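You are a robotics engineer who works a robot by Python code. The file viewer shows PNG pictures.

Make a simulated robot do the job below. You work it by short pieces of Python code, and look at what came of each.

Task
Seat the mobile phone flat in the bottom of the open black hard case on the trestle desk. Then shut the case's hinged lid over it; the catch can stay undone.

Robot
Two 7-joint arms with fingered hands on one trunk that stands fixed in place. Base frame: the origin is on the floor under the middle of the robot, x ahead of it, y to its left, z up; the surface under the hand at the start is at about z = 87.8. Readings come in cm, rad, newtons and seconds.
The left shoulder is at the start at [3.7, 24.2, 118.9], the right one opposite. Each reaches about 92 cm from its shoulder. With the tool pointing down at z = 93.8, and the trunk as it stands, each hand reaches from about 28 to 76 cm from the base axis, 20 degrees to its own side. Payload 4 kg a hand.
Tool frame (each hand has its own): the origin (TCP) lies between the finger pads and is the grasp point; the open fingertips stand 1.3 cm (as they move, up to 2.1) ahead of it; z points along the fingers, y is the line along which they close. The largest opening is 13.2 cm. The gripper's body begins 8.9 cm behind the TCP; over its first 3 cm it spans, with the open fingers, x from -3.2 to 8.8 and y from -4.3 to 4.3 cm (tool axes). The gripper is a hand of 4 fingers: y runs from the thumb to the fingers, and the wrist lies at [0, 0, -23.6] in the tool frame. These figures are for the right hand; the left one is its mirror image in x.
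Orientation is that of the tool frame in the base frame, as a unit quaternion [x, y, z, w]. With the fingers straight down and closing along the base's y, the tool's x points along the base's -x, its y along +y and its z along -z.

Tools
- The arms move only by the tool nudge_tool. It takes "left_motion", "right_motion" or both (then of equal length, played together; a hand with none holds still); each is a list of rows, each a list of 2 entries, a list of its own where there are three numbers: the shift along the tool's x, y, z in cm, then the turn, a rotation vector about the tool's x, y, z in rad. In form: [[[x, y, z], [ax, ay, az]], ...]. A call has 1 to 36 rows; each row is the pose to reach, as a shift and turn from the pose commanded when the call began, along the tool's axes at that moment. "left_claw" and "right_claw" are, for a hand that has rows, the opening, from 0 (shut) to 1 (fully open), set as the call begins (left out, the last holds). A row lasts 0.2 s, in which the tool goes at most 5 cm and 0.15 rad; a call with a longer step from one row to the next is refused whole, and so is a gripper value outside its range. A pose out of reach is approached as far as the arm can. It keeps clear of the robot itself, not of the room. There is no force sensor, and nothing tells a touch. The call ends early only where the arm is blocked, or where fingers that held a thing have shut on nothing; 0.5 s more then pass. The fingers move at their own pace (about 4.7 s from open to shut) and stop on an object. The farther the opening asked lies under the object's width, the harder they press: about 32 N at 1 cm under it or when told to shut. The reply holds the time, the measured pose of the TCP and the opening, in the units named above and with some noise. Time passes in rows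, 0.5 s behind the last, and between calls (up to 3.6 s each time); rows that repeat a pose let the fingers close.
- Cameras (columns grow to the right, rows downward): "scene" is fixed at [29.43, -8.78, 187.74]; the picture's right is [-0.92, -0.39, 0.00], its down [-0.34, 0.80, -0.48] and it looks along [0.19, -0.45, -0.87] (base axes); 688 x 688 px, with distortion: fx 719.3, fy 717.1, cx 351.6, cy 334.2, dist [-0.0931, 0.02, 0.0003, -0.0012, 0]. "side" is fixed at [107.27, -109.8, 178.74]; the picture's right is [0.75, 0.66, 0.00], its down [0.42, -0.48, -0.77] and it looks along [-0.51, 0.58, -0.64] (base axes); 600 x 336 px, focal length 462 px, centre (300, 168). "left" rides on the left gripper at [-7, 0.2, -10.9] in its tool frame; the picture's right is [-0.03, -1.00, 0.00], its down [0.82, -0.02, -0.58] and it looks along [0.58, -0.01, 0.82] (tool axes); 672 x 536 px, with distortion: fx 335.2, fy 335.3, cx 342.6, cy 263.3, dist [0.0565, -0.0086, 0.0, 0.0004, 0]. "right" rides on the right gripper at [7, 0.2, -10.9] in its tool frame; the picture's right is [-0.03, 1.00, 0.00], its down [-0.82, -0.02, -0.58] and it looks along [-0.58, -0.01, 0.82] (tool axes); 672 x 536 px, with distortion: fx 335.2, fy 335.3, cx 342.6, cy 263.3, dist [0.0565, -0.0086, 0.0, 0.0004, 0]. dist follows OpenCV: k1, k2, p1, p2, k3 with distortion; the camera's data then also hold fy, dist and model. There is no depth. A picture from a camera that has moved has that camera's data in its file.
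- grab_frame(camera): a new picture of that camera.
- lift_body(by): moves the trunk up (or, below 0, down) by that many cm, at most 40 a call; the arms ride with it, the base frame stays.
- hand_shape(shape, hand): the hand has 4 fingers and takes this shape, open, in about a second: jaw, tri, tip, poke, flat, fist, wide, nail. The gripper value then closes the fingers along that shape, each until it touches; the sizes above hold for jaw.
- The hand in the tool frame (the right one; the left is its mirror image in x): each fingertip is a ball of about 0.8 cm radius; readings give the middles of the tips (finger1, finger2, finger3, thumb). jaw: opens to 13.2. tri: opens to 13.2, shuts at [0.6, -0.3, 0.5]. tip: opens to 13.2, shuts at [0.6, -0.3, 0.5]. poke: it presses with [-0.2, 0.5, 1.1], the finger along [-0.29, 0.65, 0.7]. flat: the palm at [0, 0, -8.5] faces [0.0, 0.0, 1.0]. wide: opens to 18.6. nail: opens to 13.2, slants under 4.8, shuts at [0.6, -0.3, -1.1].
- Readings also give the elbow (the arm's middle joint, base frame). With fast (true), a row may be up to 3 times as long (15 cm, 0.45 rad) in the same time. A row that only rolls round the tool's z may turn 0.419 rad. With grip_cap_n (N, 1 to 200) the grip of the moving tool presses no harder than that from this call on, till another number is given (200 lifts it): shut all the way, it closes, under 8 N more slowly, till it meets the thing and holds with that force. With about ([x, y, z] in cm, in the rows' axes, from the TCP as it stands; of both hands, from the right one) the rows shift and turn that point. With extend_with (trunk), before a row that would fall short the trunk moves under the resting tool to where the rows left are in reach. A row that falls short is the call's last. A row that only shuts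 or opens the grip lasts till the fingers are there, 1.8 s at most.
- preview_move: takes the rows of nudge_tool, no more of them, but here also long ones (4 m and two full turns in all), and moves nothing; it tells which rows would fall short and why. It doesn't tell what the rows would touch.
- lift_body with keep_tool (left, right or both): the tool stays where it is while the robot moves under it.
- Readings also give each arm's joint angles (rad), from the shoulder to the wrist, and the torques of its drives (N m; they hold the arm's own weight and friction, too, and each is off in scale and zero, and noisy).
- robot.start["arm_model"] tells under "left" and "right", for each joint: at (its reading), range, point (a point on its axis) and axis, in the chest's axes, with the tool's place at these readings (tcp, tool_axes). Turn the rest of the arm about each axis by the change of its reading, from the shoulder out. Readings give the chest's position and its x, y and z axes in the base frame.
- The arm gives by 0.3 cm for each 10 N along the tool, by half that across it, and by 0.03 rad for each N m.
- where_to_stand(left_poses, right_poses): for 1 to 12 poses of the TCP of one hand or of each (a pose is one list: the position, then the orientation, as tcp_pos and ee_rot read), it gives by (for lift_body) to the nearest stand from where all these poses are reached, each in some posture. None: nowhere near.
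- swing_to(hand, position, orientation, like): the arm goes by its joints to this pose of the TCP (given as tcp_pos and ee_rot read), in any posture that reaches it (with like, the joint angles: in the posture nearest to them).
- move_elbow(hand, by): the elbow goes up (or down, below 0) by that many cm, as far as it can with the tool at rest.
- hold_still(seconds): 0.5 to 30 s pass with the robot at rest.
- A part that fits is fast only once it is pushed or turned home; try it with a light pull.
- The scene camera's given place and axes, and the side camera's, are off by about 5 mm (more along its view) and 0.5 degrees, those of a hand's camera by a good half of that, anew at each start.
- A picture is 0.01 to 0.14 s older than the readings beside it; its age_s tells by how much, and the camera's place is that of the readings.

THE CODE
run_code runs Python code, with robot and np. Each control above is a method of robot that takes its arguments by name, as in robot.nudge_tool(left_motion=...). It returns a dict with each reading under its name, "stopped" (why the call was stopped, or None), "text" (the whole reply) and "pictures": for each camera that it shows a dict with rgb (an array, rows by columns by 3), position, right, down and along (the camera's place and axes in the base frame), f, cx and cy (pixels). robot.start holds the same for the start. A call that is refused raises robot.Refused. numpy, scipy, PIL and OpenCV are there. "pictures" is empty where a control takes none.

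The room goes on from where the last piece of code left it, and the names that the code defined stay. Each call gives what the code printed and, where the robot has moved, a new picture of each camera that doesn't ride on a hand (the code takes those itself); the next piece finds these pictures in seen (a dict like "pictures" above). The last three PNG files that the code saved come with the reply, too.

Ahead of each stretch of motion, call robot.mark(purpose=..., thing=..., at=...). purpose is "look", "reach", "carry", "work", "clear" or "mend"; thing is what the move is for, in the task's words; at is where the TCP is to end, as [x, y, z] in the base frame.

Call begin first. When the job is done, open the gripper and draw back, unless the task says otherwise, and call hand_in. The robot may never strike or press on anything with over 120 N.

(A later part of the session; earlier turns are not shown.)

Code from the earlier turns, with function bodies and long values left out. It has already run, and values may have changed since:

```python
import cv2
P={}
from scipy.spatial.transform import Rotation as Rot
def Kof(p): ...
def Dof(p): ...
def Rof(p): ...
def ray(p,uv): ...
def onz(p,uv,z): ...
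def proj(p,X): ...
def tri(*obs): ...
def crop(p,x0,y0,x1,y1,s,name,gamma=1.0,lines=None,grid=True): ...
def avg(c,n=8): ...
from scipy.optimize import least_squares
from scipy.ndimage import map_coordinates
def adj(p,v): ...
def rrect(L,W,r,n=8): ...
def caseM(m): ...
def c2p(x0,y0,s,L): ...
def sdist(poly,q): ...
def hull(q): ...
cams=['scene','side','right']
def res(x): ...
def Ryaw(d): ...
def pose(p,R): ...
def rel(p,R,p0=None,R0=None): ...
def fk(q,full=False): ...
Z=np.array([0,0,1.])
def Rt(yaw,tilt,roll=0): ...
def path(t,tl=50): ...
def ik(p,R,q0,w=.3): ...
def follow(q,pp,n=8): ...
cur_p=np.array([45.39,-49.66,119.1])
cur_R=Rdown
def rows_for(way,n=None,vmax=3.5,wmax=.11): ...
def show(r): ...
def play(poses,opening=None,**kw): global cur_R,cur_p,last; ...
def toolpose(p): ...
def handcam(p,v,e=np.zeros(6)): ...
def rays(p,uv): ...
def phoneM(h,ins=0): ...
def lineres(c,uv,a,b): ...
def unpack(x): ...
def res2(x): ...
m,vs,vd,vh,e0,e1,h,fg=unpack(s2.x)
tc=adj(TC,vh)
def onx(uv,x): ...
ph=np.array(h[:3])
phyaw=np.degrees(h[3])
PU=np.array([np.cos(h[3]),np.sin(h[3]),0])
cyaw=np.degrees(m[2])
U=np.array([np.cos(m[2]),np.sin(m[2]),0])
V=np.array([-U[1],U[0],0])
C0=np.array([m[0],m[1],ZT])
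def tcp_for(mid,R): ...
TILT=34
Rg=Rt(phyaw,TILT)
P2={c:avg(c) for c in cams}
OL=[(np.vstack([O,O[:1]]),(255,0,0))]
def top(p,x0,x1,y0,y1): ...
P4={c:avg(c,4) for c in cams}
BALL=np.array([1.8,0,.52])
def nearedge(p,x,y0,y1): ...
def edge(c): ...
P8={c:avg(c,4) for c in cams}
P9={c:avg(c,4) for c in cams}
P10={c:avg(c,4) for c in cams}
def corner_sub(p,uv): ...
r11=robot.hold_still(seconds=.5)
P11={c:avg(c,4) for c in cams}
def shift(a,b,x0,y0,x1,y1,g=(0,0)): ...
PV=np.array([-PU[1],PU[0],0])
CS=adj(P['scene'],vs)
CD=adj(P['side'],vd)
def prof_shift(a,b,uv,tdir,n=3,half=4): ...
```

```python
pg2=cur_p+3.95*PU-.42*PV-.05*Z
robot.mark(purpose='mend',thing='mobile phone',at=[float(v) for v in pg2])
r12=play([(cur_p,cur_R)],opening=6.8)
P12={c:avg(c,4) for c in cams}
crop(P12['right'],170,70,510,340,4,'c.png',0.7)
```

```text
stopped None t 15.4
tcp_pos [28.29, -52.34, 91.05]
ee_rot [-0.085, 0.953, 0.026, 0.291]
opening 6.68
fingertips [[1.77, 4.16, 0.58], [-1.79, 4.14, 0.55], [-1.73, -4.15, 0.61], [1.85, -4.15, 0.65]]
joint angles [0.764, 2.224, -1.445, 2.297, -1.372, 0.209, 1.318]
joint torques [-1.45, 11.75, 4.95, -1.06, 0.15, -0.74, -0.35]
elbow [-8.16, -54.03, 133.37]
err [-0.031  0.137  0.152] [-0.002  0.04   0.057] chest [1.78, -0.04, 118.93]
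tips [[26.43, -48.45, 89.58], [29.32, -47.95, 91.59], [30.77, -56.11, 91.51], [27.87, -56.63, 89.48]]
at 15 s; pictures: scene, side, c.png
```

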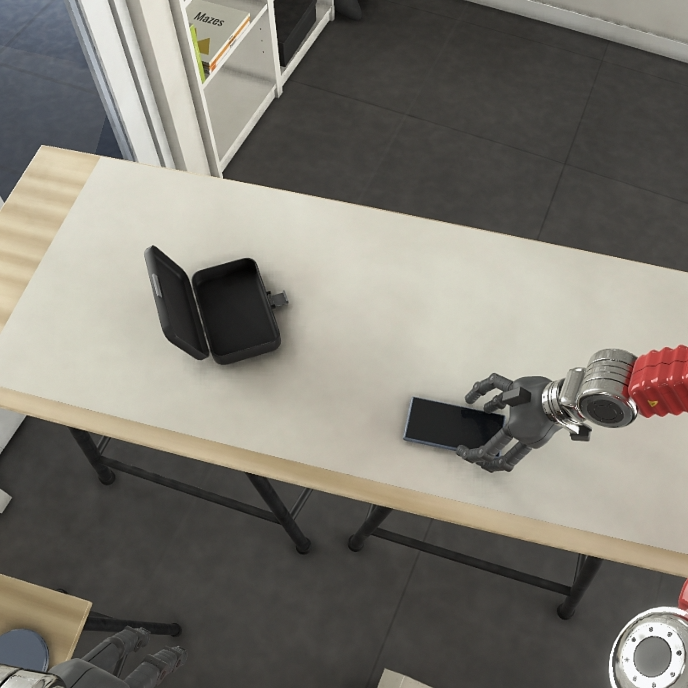

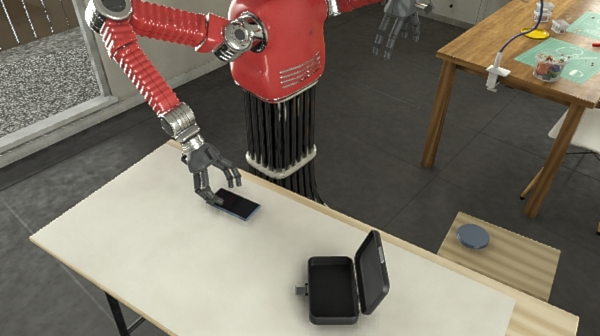

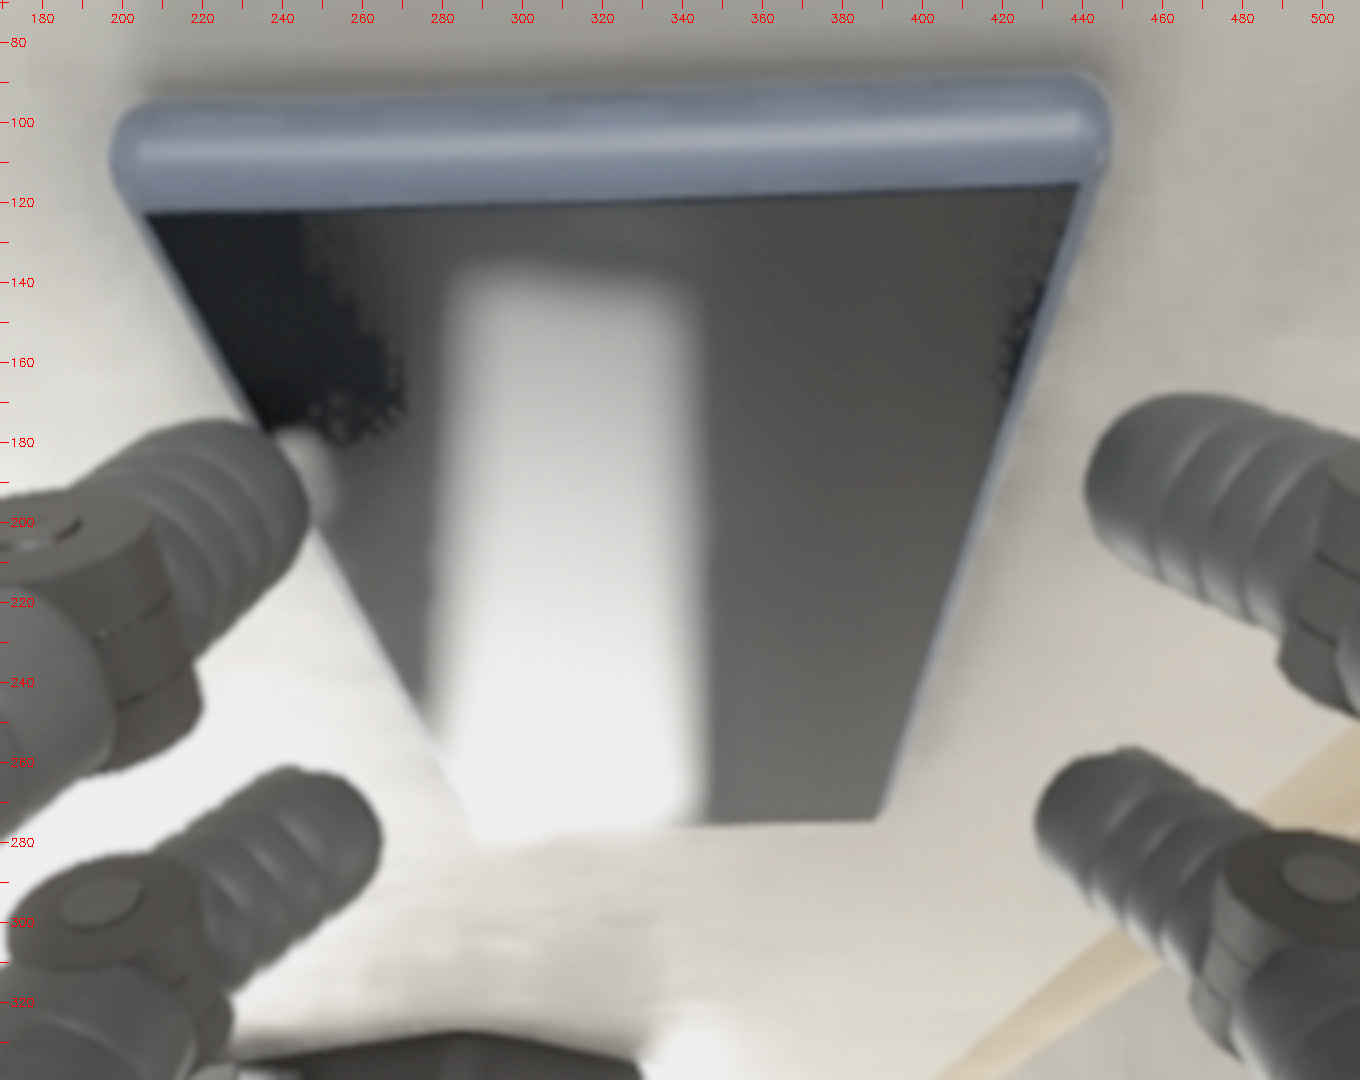

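```python
def phone_in_hand(p,R,guess=(4,0,.8,0,0,0),rowsy=None,draw=None,dofs=(0,1,2,3),ends=True):
    # frame: origin at nominal ball middle, axes (u along, v across, z up) for a tool with orientation R
    yv=R.apply([0,1,0]);uu=np.cross(yv,Z);uu/=np.linalg.norm(uu);vv=np.cross(Z,uu);F=np.array([uu,vv,Z])
    c=dict(p);c['position']=F@R.apply(tc['position']-BALL)
    for k in ['right','down','along']: c[k]=F@R.apply(tc[k])
    g=p['frgb'][:,:,2]
    def scr(x):
        q=np.array([[x[0]+a*6.86,b*3.29,0] for a,b in [(1,-1),(-1,-1),(-1,1),(1,1)]])
        return Rot.from_euler('xyz',[x[5],x[4],x[3]],degrees=True).apply(q)+[0,x[1],-x[2]]
    x=np.array(guess,float);dofs=list(dofs)
    for half in [9,4,2.5]:
        S=scr(x);E=[]
        for i,j in [(0,1),(1,2),(2,3),(3,0)]:
            if not ends and i in(1,3): continue
            for t in np.linspace(.03,.97,40 if i in(0,2) else 14):
                Xp=S[i]+(S[j]-S[i])*t;uv=proj(c,Xp)[0]
                if not(4<uv[1]<530 and 12<uv[0]<660): continue
                td=proj(c,Xp+.01*(S[j]-S[i]))[0]-uv;td/=np.linalg.norm(td);nd=np.array([-td[1],td[0]])
                if nd@(uv-proj(c,S.mean(0))[0])<0: nd=-nd
                ss=np.arange(-half,half+.01,.1);f=lambda s:np.mean([map_coordinates(g,[uv[1]+s*nd[1]+k*td[1],uv[0]+s*nd[0]+k*td[0]],order=1,mode='nearest') for k in(-1,0,1)],0)
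                lo=f(ss-1);hi=f(ss+1);d=(hi-lo)/(lo+hi);k=np.argmax(d)
                if d[k]>.17 and 0<k<len(ss)-1: E.append((i,j,uv+(ss[k]+.25)*nd))
        def rs(y):
            xx=x.copy();xx[dofs]=y;S=scr(xx);return np.r_[[lineres(c,[e[2]],S[e[0]],S[e[1]])[0] for e in E],.05*(y-np.array(guess)[dofs])]
        s=least_squares(rs,x[dofs],loss='cauchy',f_scale=max(.4,half/6));x[dofs]=s.x
    if draw: S=scr(x);crop(c,100,0,600,400,2.5,draw,.7,[(np.vstack([S,S[:1]]),(255,0,0))])
    print('centre u, v, ball above top, yaw, pitch, roll',x,'n',[sum(1 for e,r in zip(E,s.fun) if e[0]==i and abs(r)<1) for i in range(4)]);return x
x12=phone_in_hand(P12['right'],Rg,(4.4,-.5,.95,0,0,0),draw='a.png',dofs=range(6))
x11=phone_in_hand(P11['right'],Rg,(4.4,-.5,.72,0,1,0),dofs=range(6))
x8=phone_in_hand(P8['right'],Rg,(4.4,-.1,.15,0,0,0),dofs=range(6))
x2=phone_in_hand(P2['right'],Rg,(4.3,0,.15,0,0,0),dofs=range(6))
x9=phone_in_hand(P9['right'],Rg,(4.3,-.1,.15,0,0,0),dofs=range(6))
```

```text
centre u, v, ball above top, yaw, pitch, roll [ 4.335 -0.516  0.931  0.181 -0.318 -0.141] n [20, 14, 40, 6]
centre u, v, ball above top, yaw, pitch, roll [ 4.347 -0.519  0.704  0.253  0.631 -0.007] n [17, 14, 30, 0]
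centre u, v, ball above top, yaw, pitch, roll [ 4.403 -0.188  0.135 -0.63  -0.276 -0.189] n [14, 9, 28, 6]
centre u, v, ball above top, yaw, pitch, roll [ 4.245 -0.059  0.119  0.003 -0.165 -0.067] n [21, 11, 40, 9]
centre u, v, ball above top, yaw, pitch, roll [ 4.346 -0.157  0.15  -0.636 -0.058 -0.211] n [19, 10, 30, 0]
at 15 s; pictures: a.png
```

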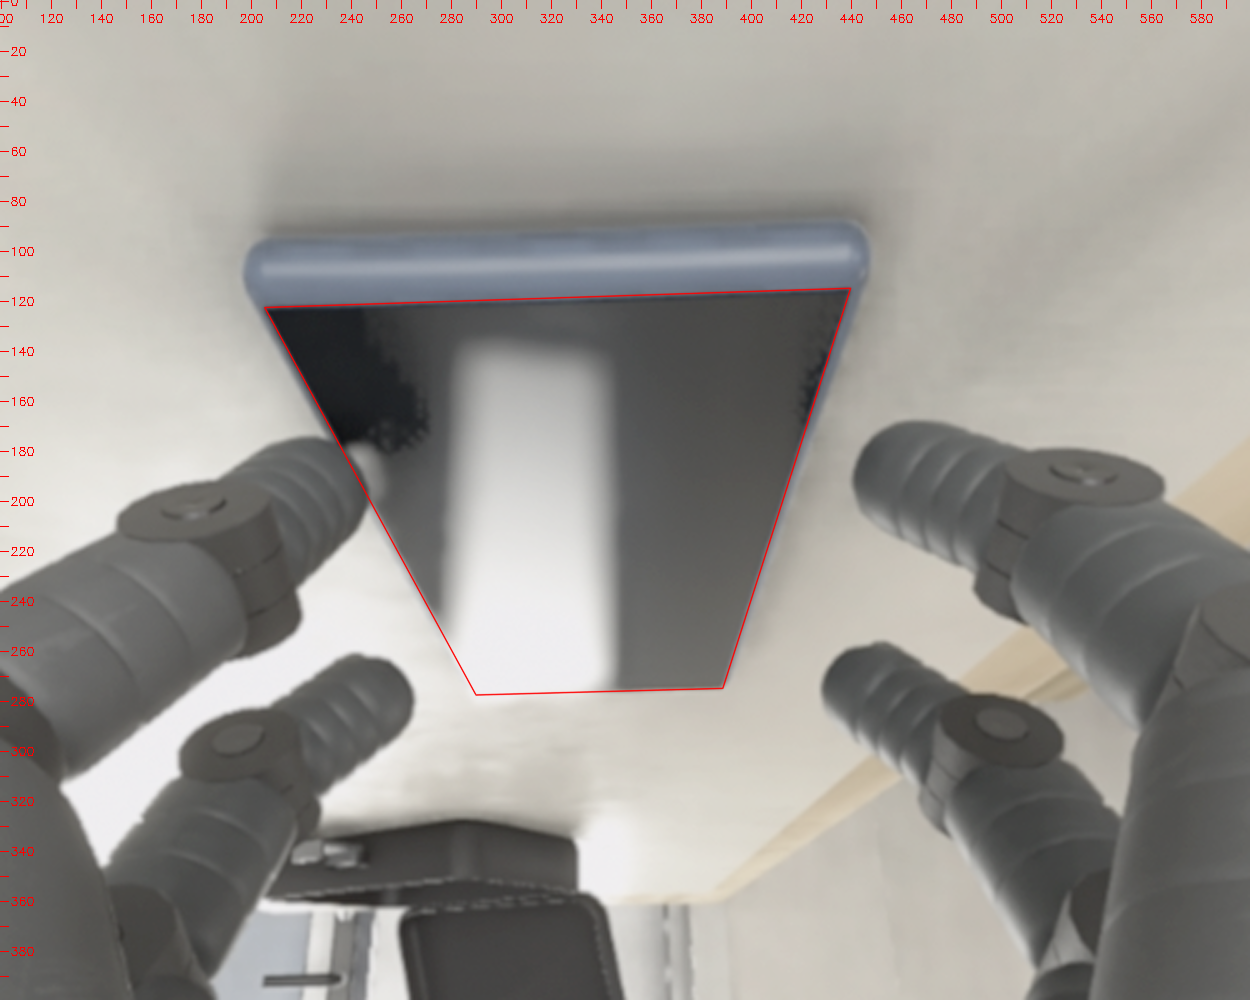

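```python
p0=cur_p.copy();pg2=p0+3.93*PU-.42*PV-.22*Z
robot.mark(purpose='mend',thing='mobile phone',at=[float(v) for v in pg2])
r13=play([(p0+3.93*PU*a-.42*PV*b-.22*Z*c_,Rg) for a,b,c_ in [(.15,.6,0),(.5,1,.3),(.85,1,.7),(1,1,1)]])
P13={c:avg(c,4) for c in cams}
x13=phone_in_hand(P13['right'],Rg,(.4,-.1,.72,0,-.2,-.1),draw='a.png')
x13b=phone_in_hand(P13['right'],Rg,(.4,-.1,.72,0,-.2,-.1),dofs=range(6))
```

```text
stopped None t 16.7
tcp_pos [32.14, -52.26, 90.91]
ee_rot [-0.085, 0.953, 0.026, 0.291]
opening 6.72
fingertips [[1.83, 4.16, 0.46], [-1.75, 4.23, 0.49], [-1.73, -4.15, 0.61], [1.85, -4.15, 0.65]]
joint angles [0.658, 2.133, -1.297, 2.248, -1.538, 0.223, 1.56]
joint torques [0.81, 12.77, 5.31, -1.02, 0.1, -0.86, -0.26]
elbow [-5.1, -55.85, 133.1]
err [-0.124 -0.062  0.232] [-0.002  0.04   0.057] chest [1.67, -0.1, 118.83]
tips [[30.16, -48.39, 89.51], [33.09, -47.79, 91.48], [34.62, -56.03, 91.37], [31.72, -56.55, 89.34]]
centre u, v, ball above top, yaw, pitch, roll [ 0.579  0.011  0.737  0.192 -0.2   -0.1  ] n [29, 0, 38, 7]
centre u, v, ball above top, yaw, pitch, roll [ 0.503  0.002  0.732  0.162 -0.321  0.212] n [30, 0, 38, 7]
at 17 s; pictures: scene, side, a.png
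```

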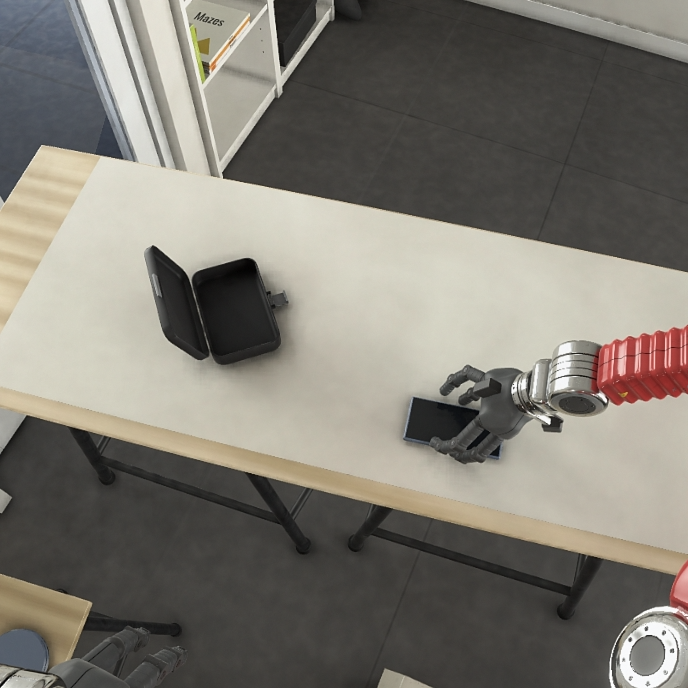

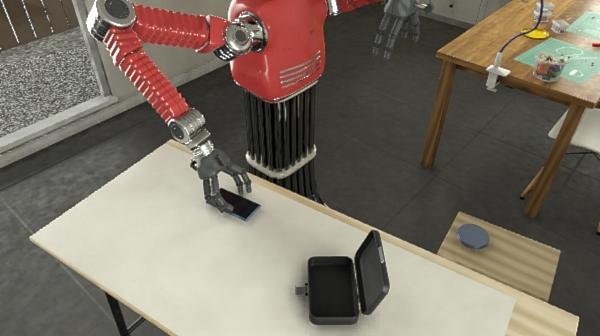

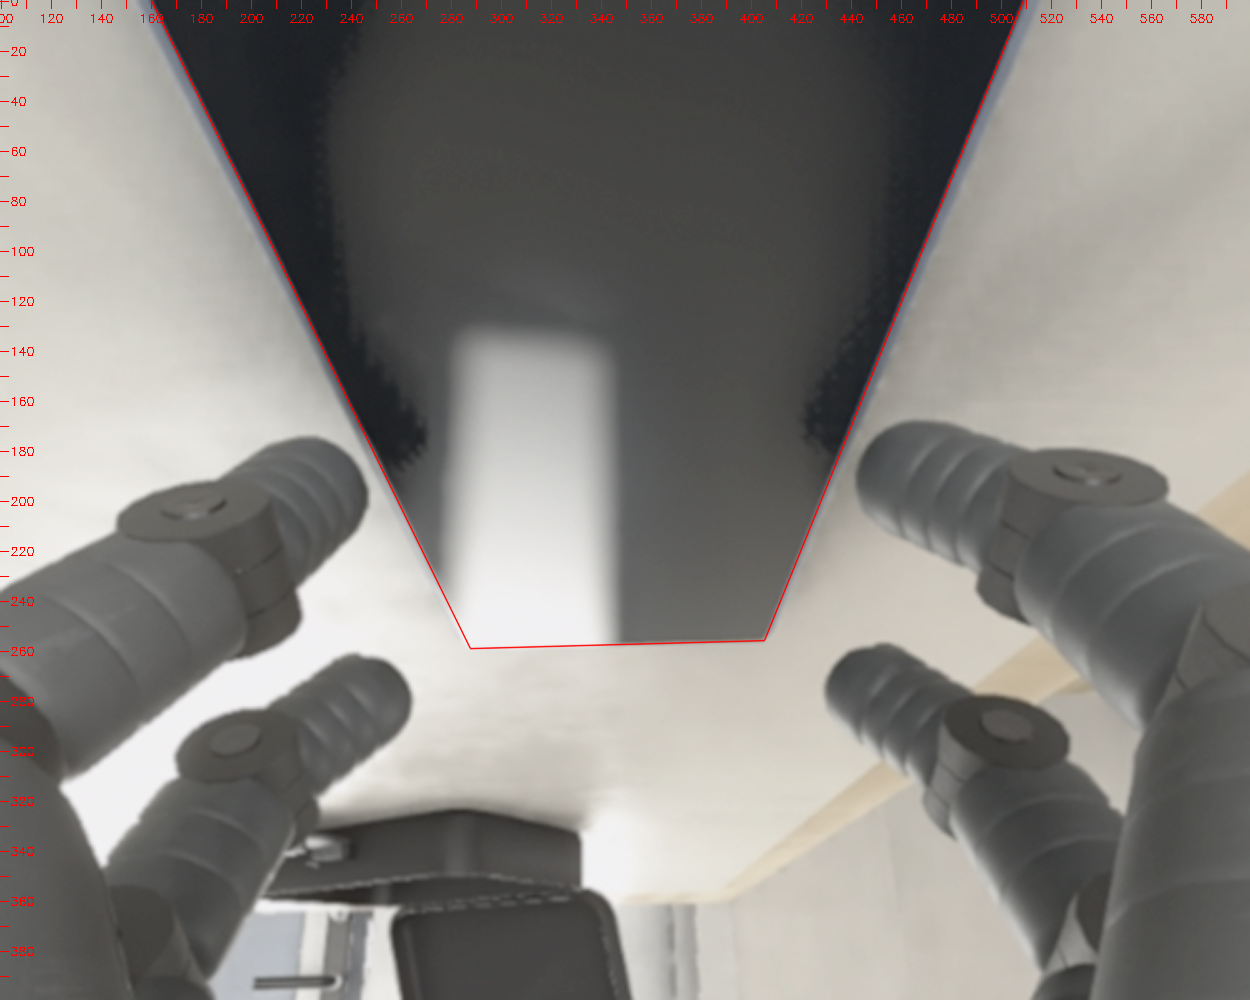

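```python
r14=play([(cur_p,cur_R)],opening=0,grip_cap_n=18)
P14={c:avg(c,4) for c in cams}
x14=phone_in_hand(P14['right'],Rg,(.5,0,.72,0,-.2,-.1),dofs=range(6),draw='a.png')
```

```text
stopped None t 19.9
tcp_pos [32.22, -52.18, 90.94]
ee_rot [-0.085, 0.953, 0.028, 0.291]
opening 3.49
fingertips [[1.84, 3.28, 0.52], [-1.72, 0.71, 0.42], [-1.77, -0.28, 0.56], [1.85, -3.63, 0.41]]
joint angles [0.66, 2.135, -1.297, 2.248, -1.531, 0.225, 1.555]
joint torques [0.94, 12.74, 4.5, -1.57, 0.08, -0.46, -0.46]
elbow [-5.1, -55.85, 133.1]
err [-0.044  0.018  0.262] [0.216 0.059 0.123] chest [1.67, -0.08, 118.83]
tips [[30.42, -49.17, 89.49], [33.73, -51.19, 91.56], [34.02, -52.14, 91.46], [31.58, -55.98, 89.55]]
centre u, v, ball above top, yaw, pitch, roll [ 0.365 -0.366  0.765  0.489 -0.258  1.049] n [25, 0, 32, 6]
at 20 s; pictures: scene, side, a.png
```

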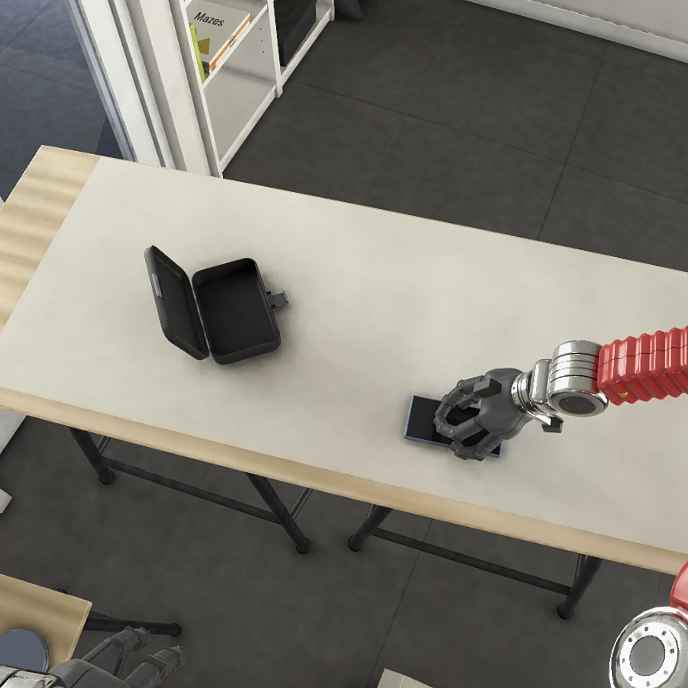

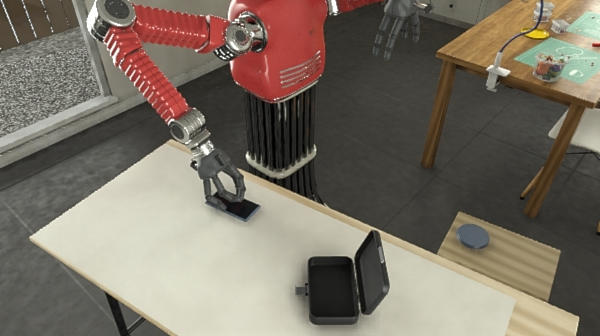

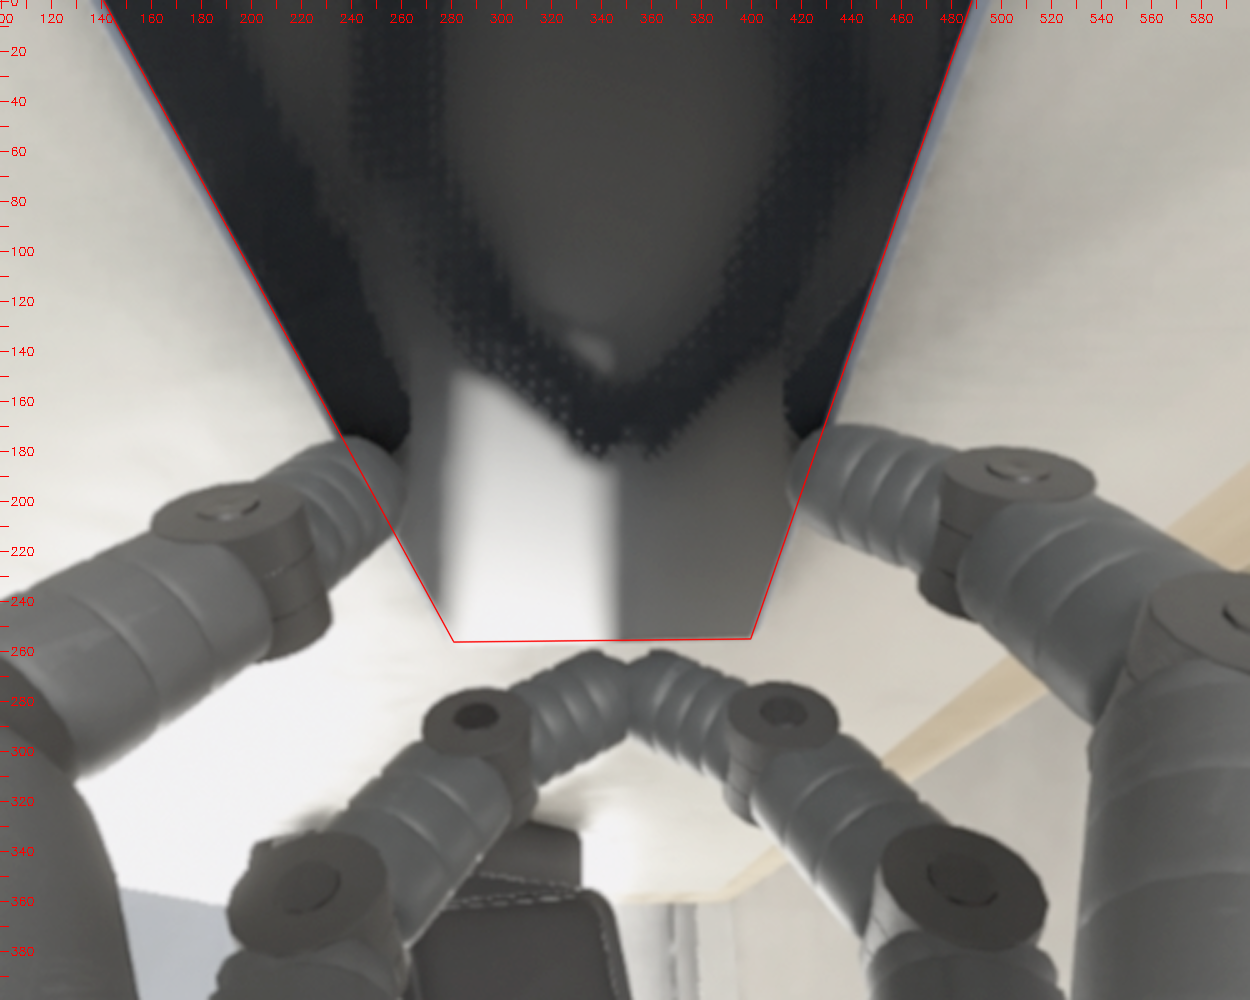

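```python
Rp=Rt(cyaw,TILT)
robot.mark(purpose='carry',thing='mobile phone',at=[float(v) for v in tcp_for(C0-.4*U+1.8*Z,Rp)])
r15=play([(cur_p+Z*d,cur_R) for d in [.25,.65,1.1]])
P15={c:avg(c,4) for c in cams}
x15=phone_in_hand(P15['right'],Rg,(.4,-.37,.76,.4,0,0),dofs=range(6),draw='a.png')
crop(adj(P15['side'],vd),160,110,290,230,8,'b.png',0.7,OL)
```

```text
stopped None t 21.0
tcp_pos [32.2, -52.2, 91.94]
ee_rot [-0.085, 0.953, 0.027, 0.291]
opening 3.54
fingertips [[1.84, 3.18, 0.51], [-1.73, 0.81, 0.45], [-1.77, -0.28, 0.56], [1.81, -3.75, 0.48]]
joint angles [0.682, 2.154, -1.29, 2.255, -1.47, 0.25, 1.503]
joint torques [1.31, 12.9, 5.54, -1.28, 0.18, -0.99, -0.3]
elbow [-5.48, -55.48, 133.56]
err [-0.064 -0.002  0.162] [0.107 0.049 0.09 ] chest [1.69, -0.1, 118.83]
tips [[30.41, -49.29, 90.5], [33.72, -51.1, 92.54], [34.0, -52.16, 92.46], [31.65, -56.11, 90.52]]
centre u, v, ball above top, yaw, pitch, roll [ 0.521 -0.413  0.789  0.577  0.051  0.146] n [26, 0, 32, 6]
at 21 s; pictures: scene, side, a.png, b.png
```

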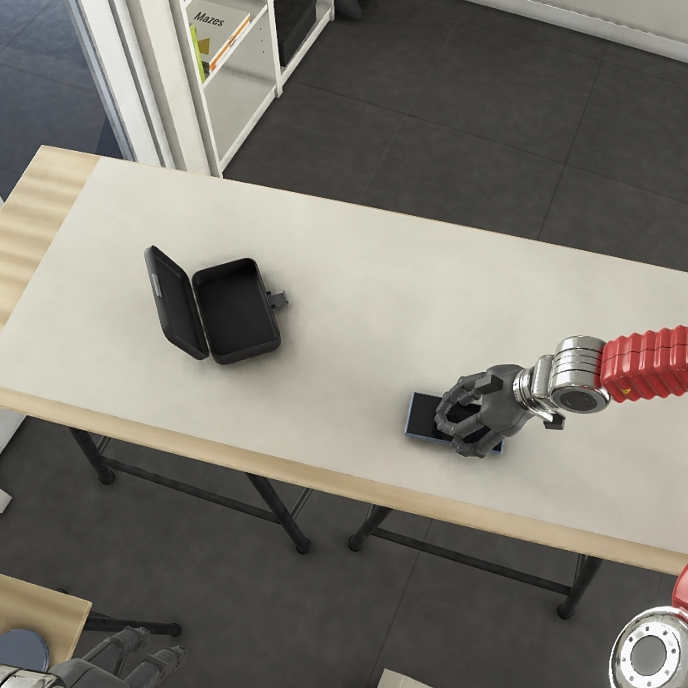

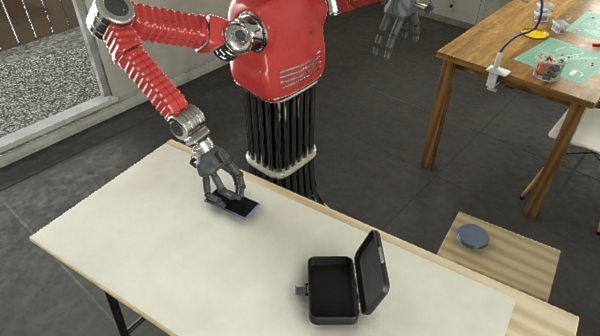

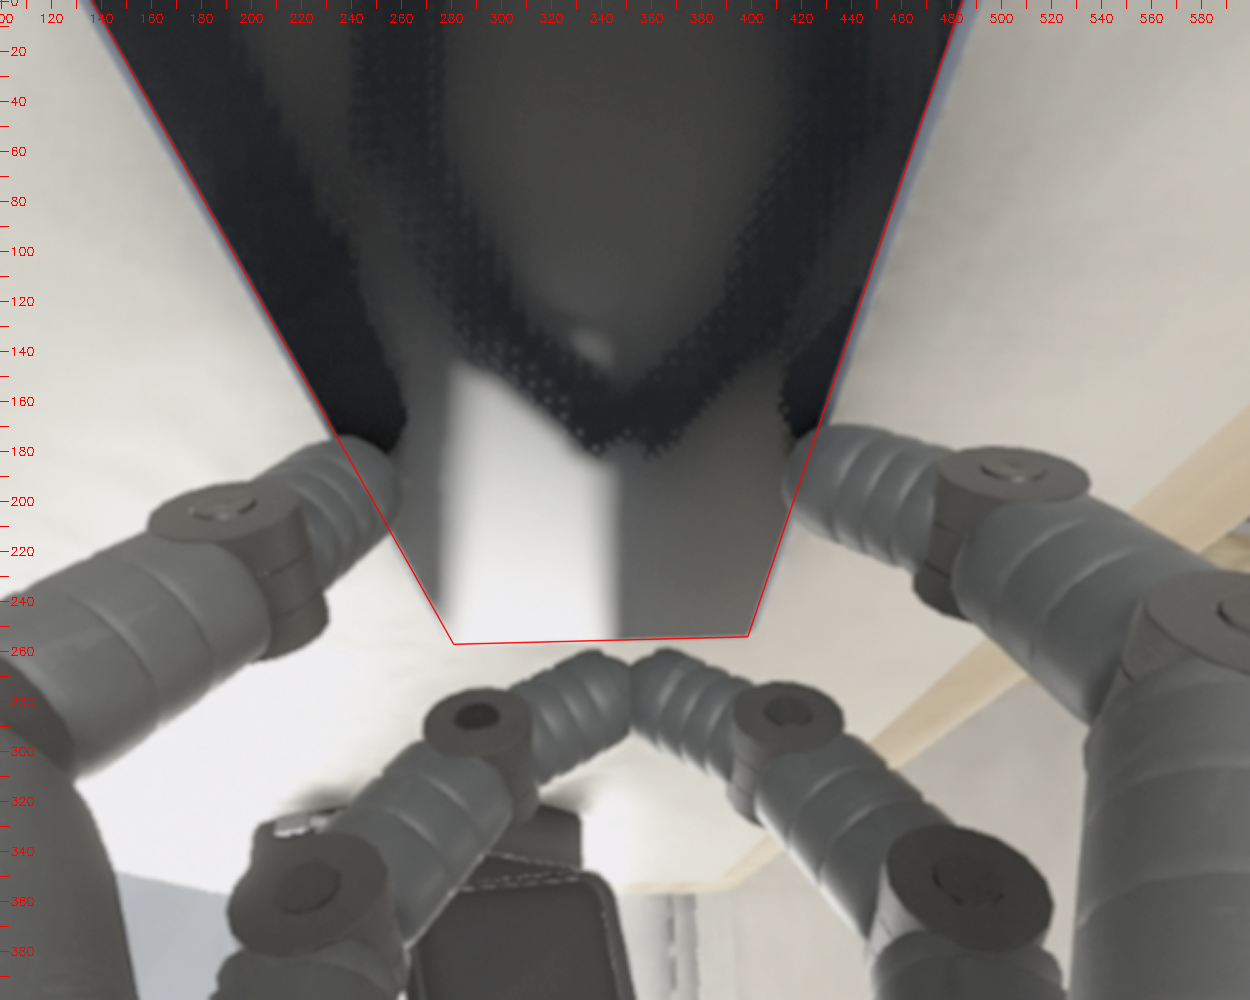

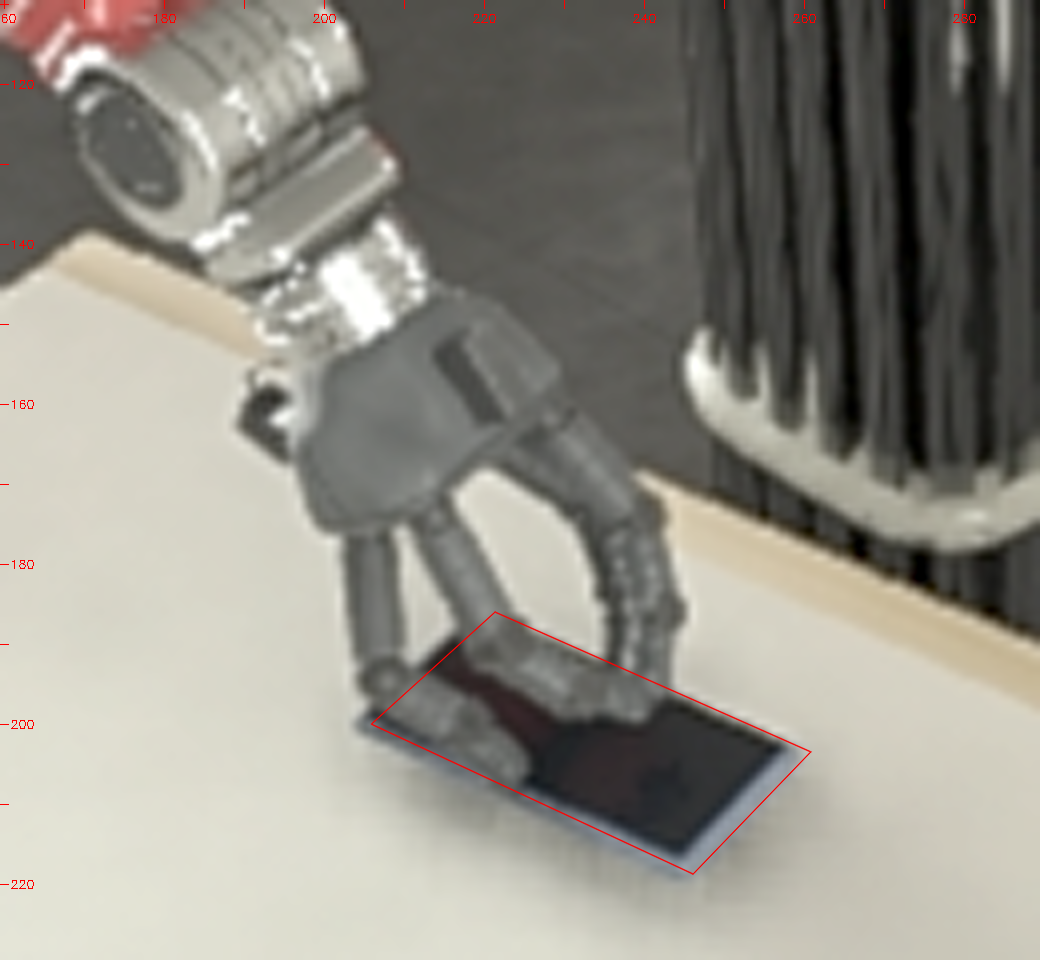

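```python
b0=cur_p+Rg.apply(BALL);print(b0)
bm=C0-16*U-14*V;bm[2]=91.9;Rm=Rt(-27,TILT)
be=C0-.5*U+.35*V;be[2]=94.4
ro=rows_for([(tcp_for(b0+(bm-b0)*[.25,.25,.6],Rt(phyaw+(-27-phyaw)*.25,TILT)),Rt(phyaw+(-27-phyaw)*.25,TILT)),(tcp_for(bm,Rm),Rm)],vmax=2.3,wmax=.08)
pv=robot.preview_move(right_motion=[rel(*q) for q in ro]+[rel(tcp_for(be,Rp),Rp),rel(tcp_for(be-4.8*Z,Rp),Rp)]);print(len(ro),pv['text'])
if 'every row' in pv['text']:
    r16=play(ro)
    P16={c:avg(c,4) for c in cams}
    x16=phone_in_hand(P16['right'],cur_R,x15,dofs=range(6))
    b,l=caseM(m);LL=[(q,(255,0,0)) for q in b]+[(q,(0,255,0)) for q in l]
    crop(handcam(P16['right'],vh),0,0,672,536,2,'c.png',0.6,LL)
```

```text
[ 31.081 -52.41   90.34 ]
11 every row is in reach
right fingertips at the last pose, as now bent (base frame): [[72.7, -54.2, 89.7], [73.0, -58.0, 91.8], [72.1, -58.8, 91.8], [67.6, -58.8, 89.7]]
stopped None t 23.8
tcp_pos [50.35, -54.99, 93.55]
ee_rot [0.225, 0.929, -0.07, 0.284]
opening 3.44
fingertips [[1.84, 3.18, 0.51], [-1.73, 0.81, 0.45], [-1.87, -0.25, 0.51], [1.83, -3.62, 0.49]]
joint angles [0.78, 1.529, -0.857, 1.96, -2.169, 1.112, 2.62]
joint torques [8.94, 12.43, 8.18, -0.1, -0.36, -0.7, -0.33]
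elbow [7.62, -59.52, 117.4]
err [-0.147  0.093  0.212] [-0.128  0.034 -0.269] chest [1.72, -0.1, 118.83]
tips [[50.7, -51.6, 92.09], [52.22, -55.04, 94.14], [51.87, -56.05, 94.17], [47.59, -57.64, 92.13]]
centre u, v, ball above top, yaw, pitch, roll [ 0.652 -0.401  0.774  0.156 -0.069  1.332] n [30, 0, 15, 4]
at 24 s; pictures: scene, side, c.png
```

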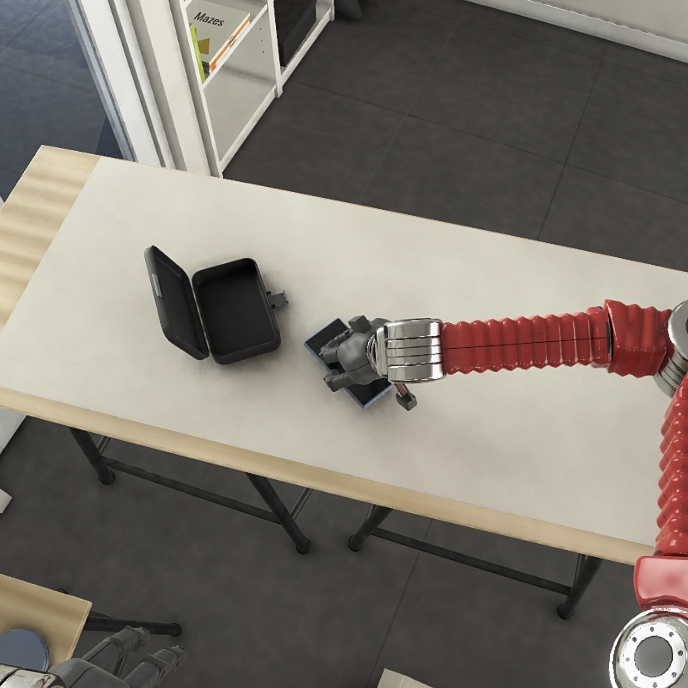

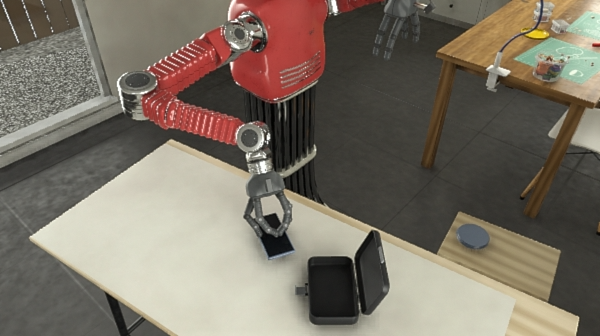

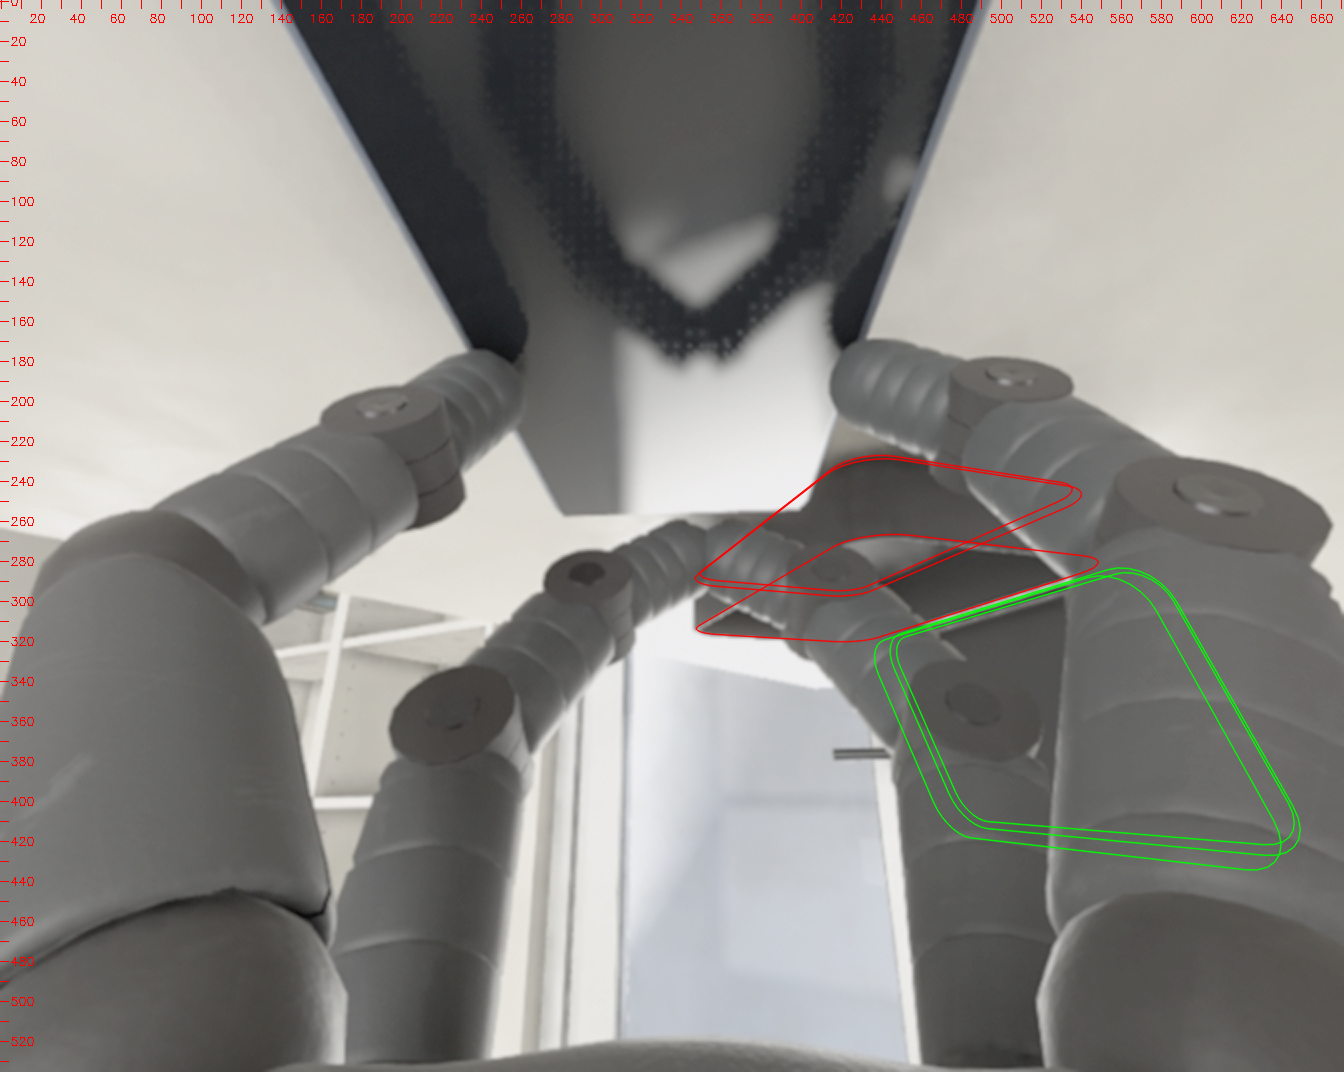

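```python
def bp(u,v,z): q=C0+u*U+v*V;q[2]=z;return q
def wp(u,v,z,yaw=None,tilt=None,roll=0):
    R=Rt(cyaw if yaw is None else yaw,TILT if tilt is None else tilt,roll);return (tcp_for(bp(u,v,z),R),R)
ro=rows_for([wp(-13,-11.5,93.5,-33),wp(-10,-9,94.2,-39),wp(-5,-4.3,94.2,-45.5),wp(-1.6,-.9,93.8),wp(-.45,.22,93.0)],vmax=2.3,wmax=.08)
pv=robot.preview_move(right_motion=[rel(*q) for q in ro]+[rel(*wp(-.45,.22,89.4))]);print(len(ro),pv['text'])
if 'every row' in pv['text']:
    r17=play(ro)
    P17={c:avg(c,6) for c in cams}
    x17=phone_in_hand(P17['right'],cur_R,x15,dofs=range(6))
    crop(handcam(P17['right'],vh),0,0,672,536,2,'c.png',0.5,LL)
    crop(adj(P17['scene'],vs),135,215,320,395,6,'a.png',0.5,LL[2:3])
    crop(adj(P17['side'],vd),275,200,400,332,8,'b.png',0.5,LL[2:3])
```

```text
12 every row is in reach
right fingertips at the last pose, as now bent (base frame): [[72.7, -54.3, 89.5], [72.9, -58.2, 91.5], [72.1, -58.8, 91.5], [67.6, -58.9, 89.5]]
stopped None t 26.7
tcp_pos [71.12, -57.48, 94.56]
ee_rot [0.388, 0.874, -0.121, 0.267]
opening 3.44
fingertips [[1.84, 3.18, 0.51], [-1.73, 0.81, 0.45], [-1.87, -0.25, 0.51], [1.83, -3.62, 0.49]]
joint angles [1.243, 0.757, -0.866, 0.96, -2.519, 1.365, 2.478]
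joint torques [20.43, 5.03, 5.58, 3.3, -0.54, -0.82, -0.25]
elbow [29.77, -46.92, 110.36]
err [-0.089 -0.054  0.122] [-0.229  0.127 -0.071] chest [1.87, -0.06, 118.84]
tips [[72.65, -54.44, 93.09], [72.85, -58.19, 95.15], [72.17, -59.01, 95.19], [67.6, -58.99, 93.14]]
centre u, v, ball above top, yaw, pitch, roll [ 0.611 -0.353  0.808  0.166  0.326 -0.45 ] n [31, 0, 12, 13]
at 27 s; pictures: scene, side, c.png, a.png, b.png
```

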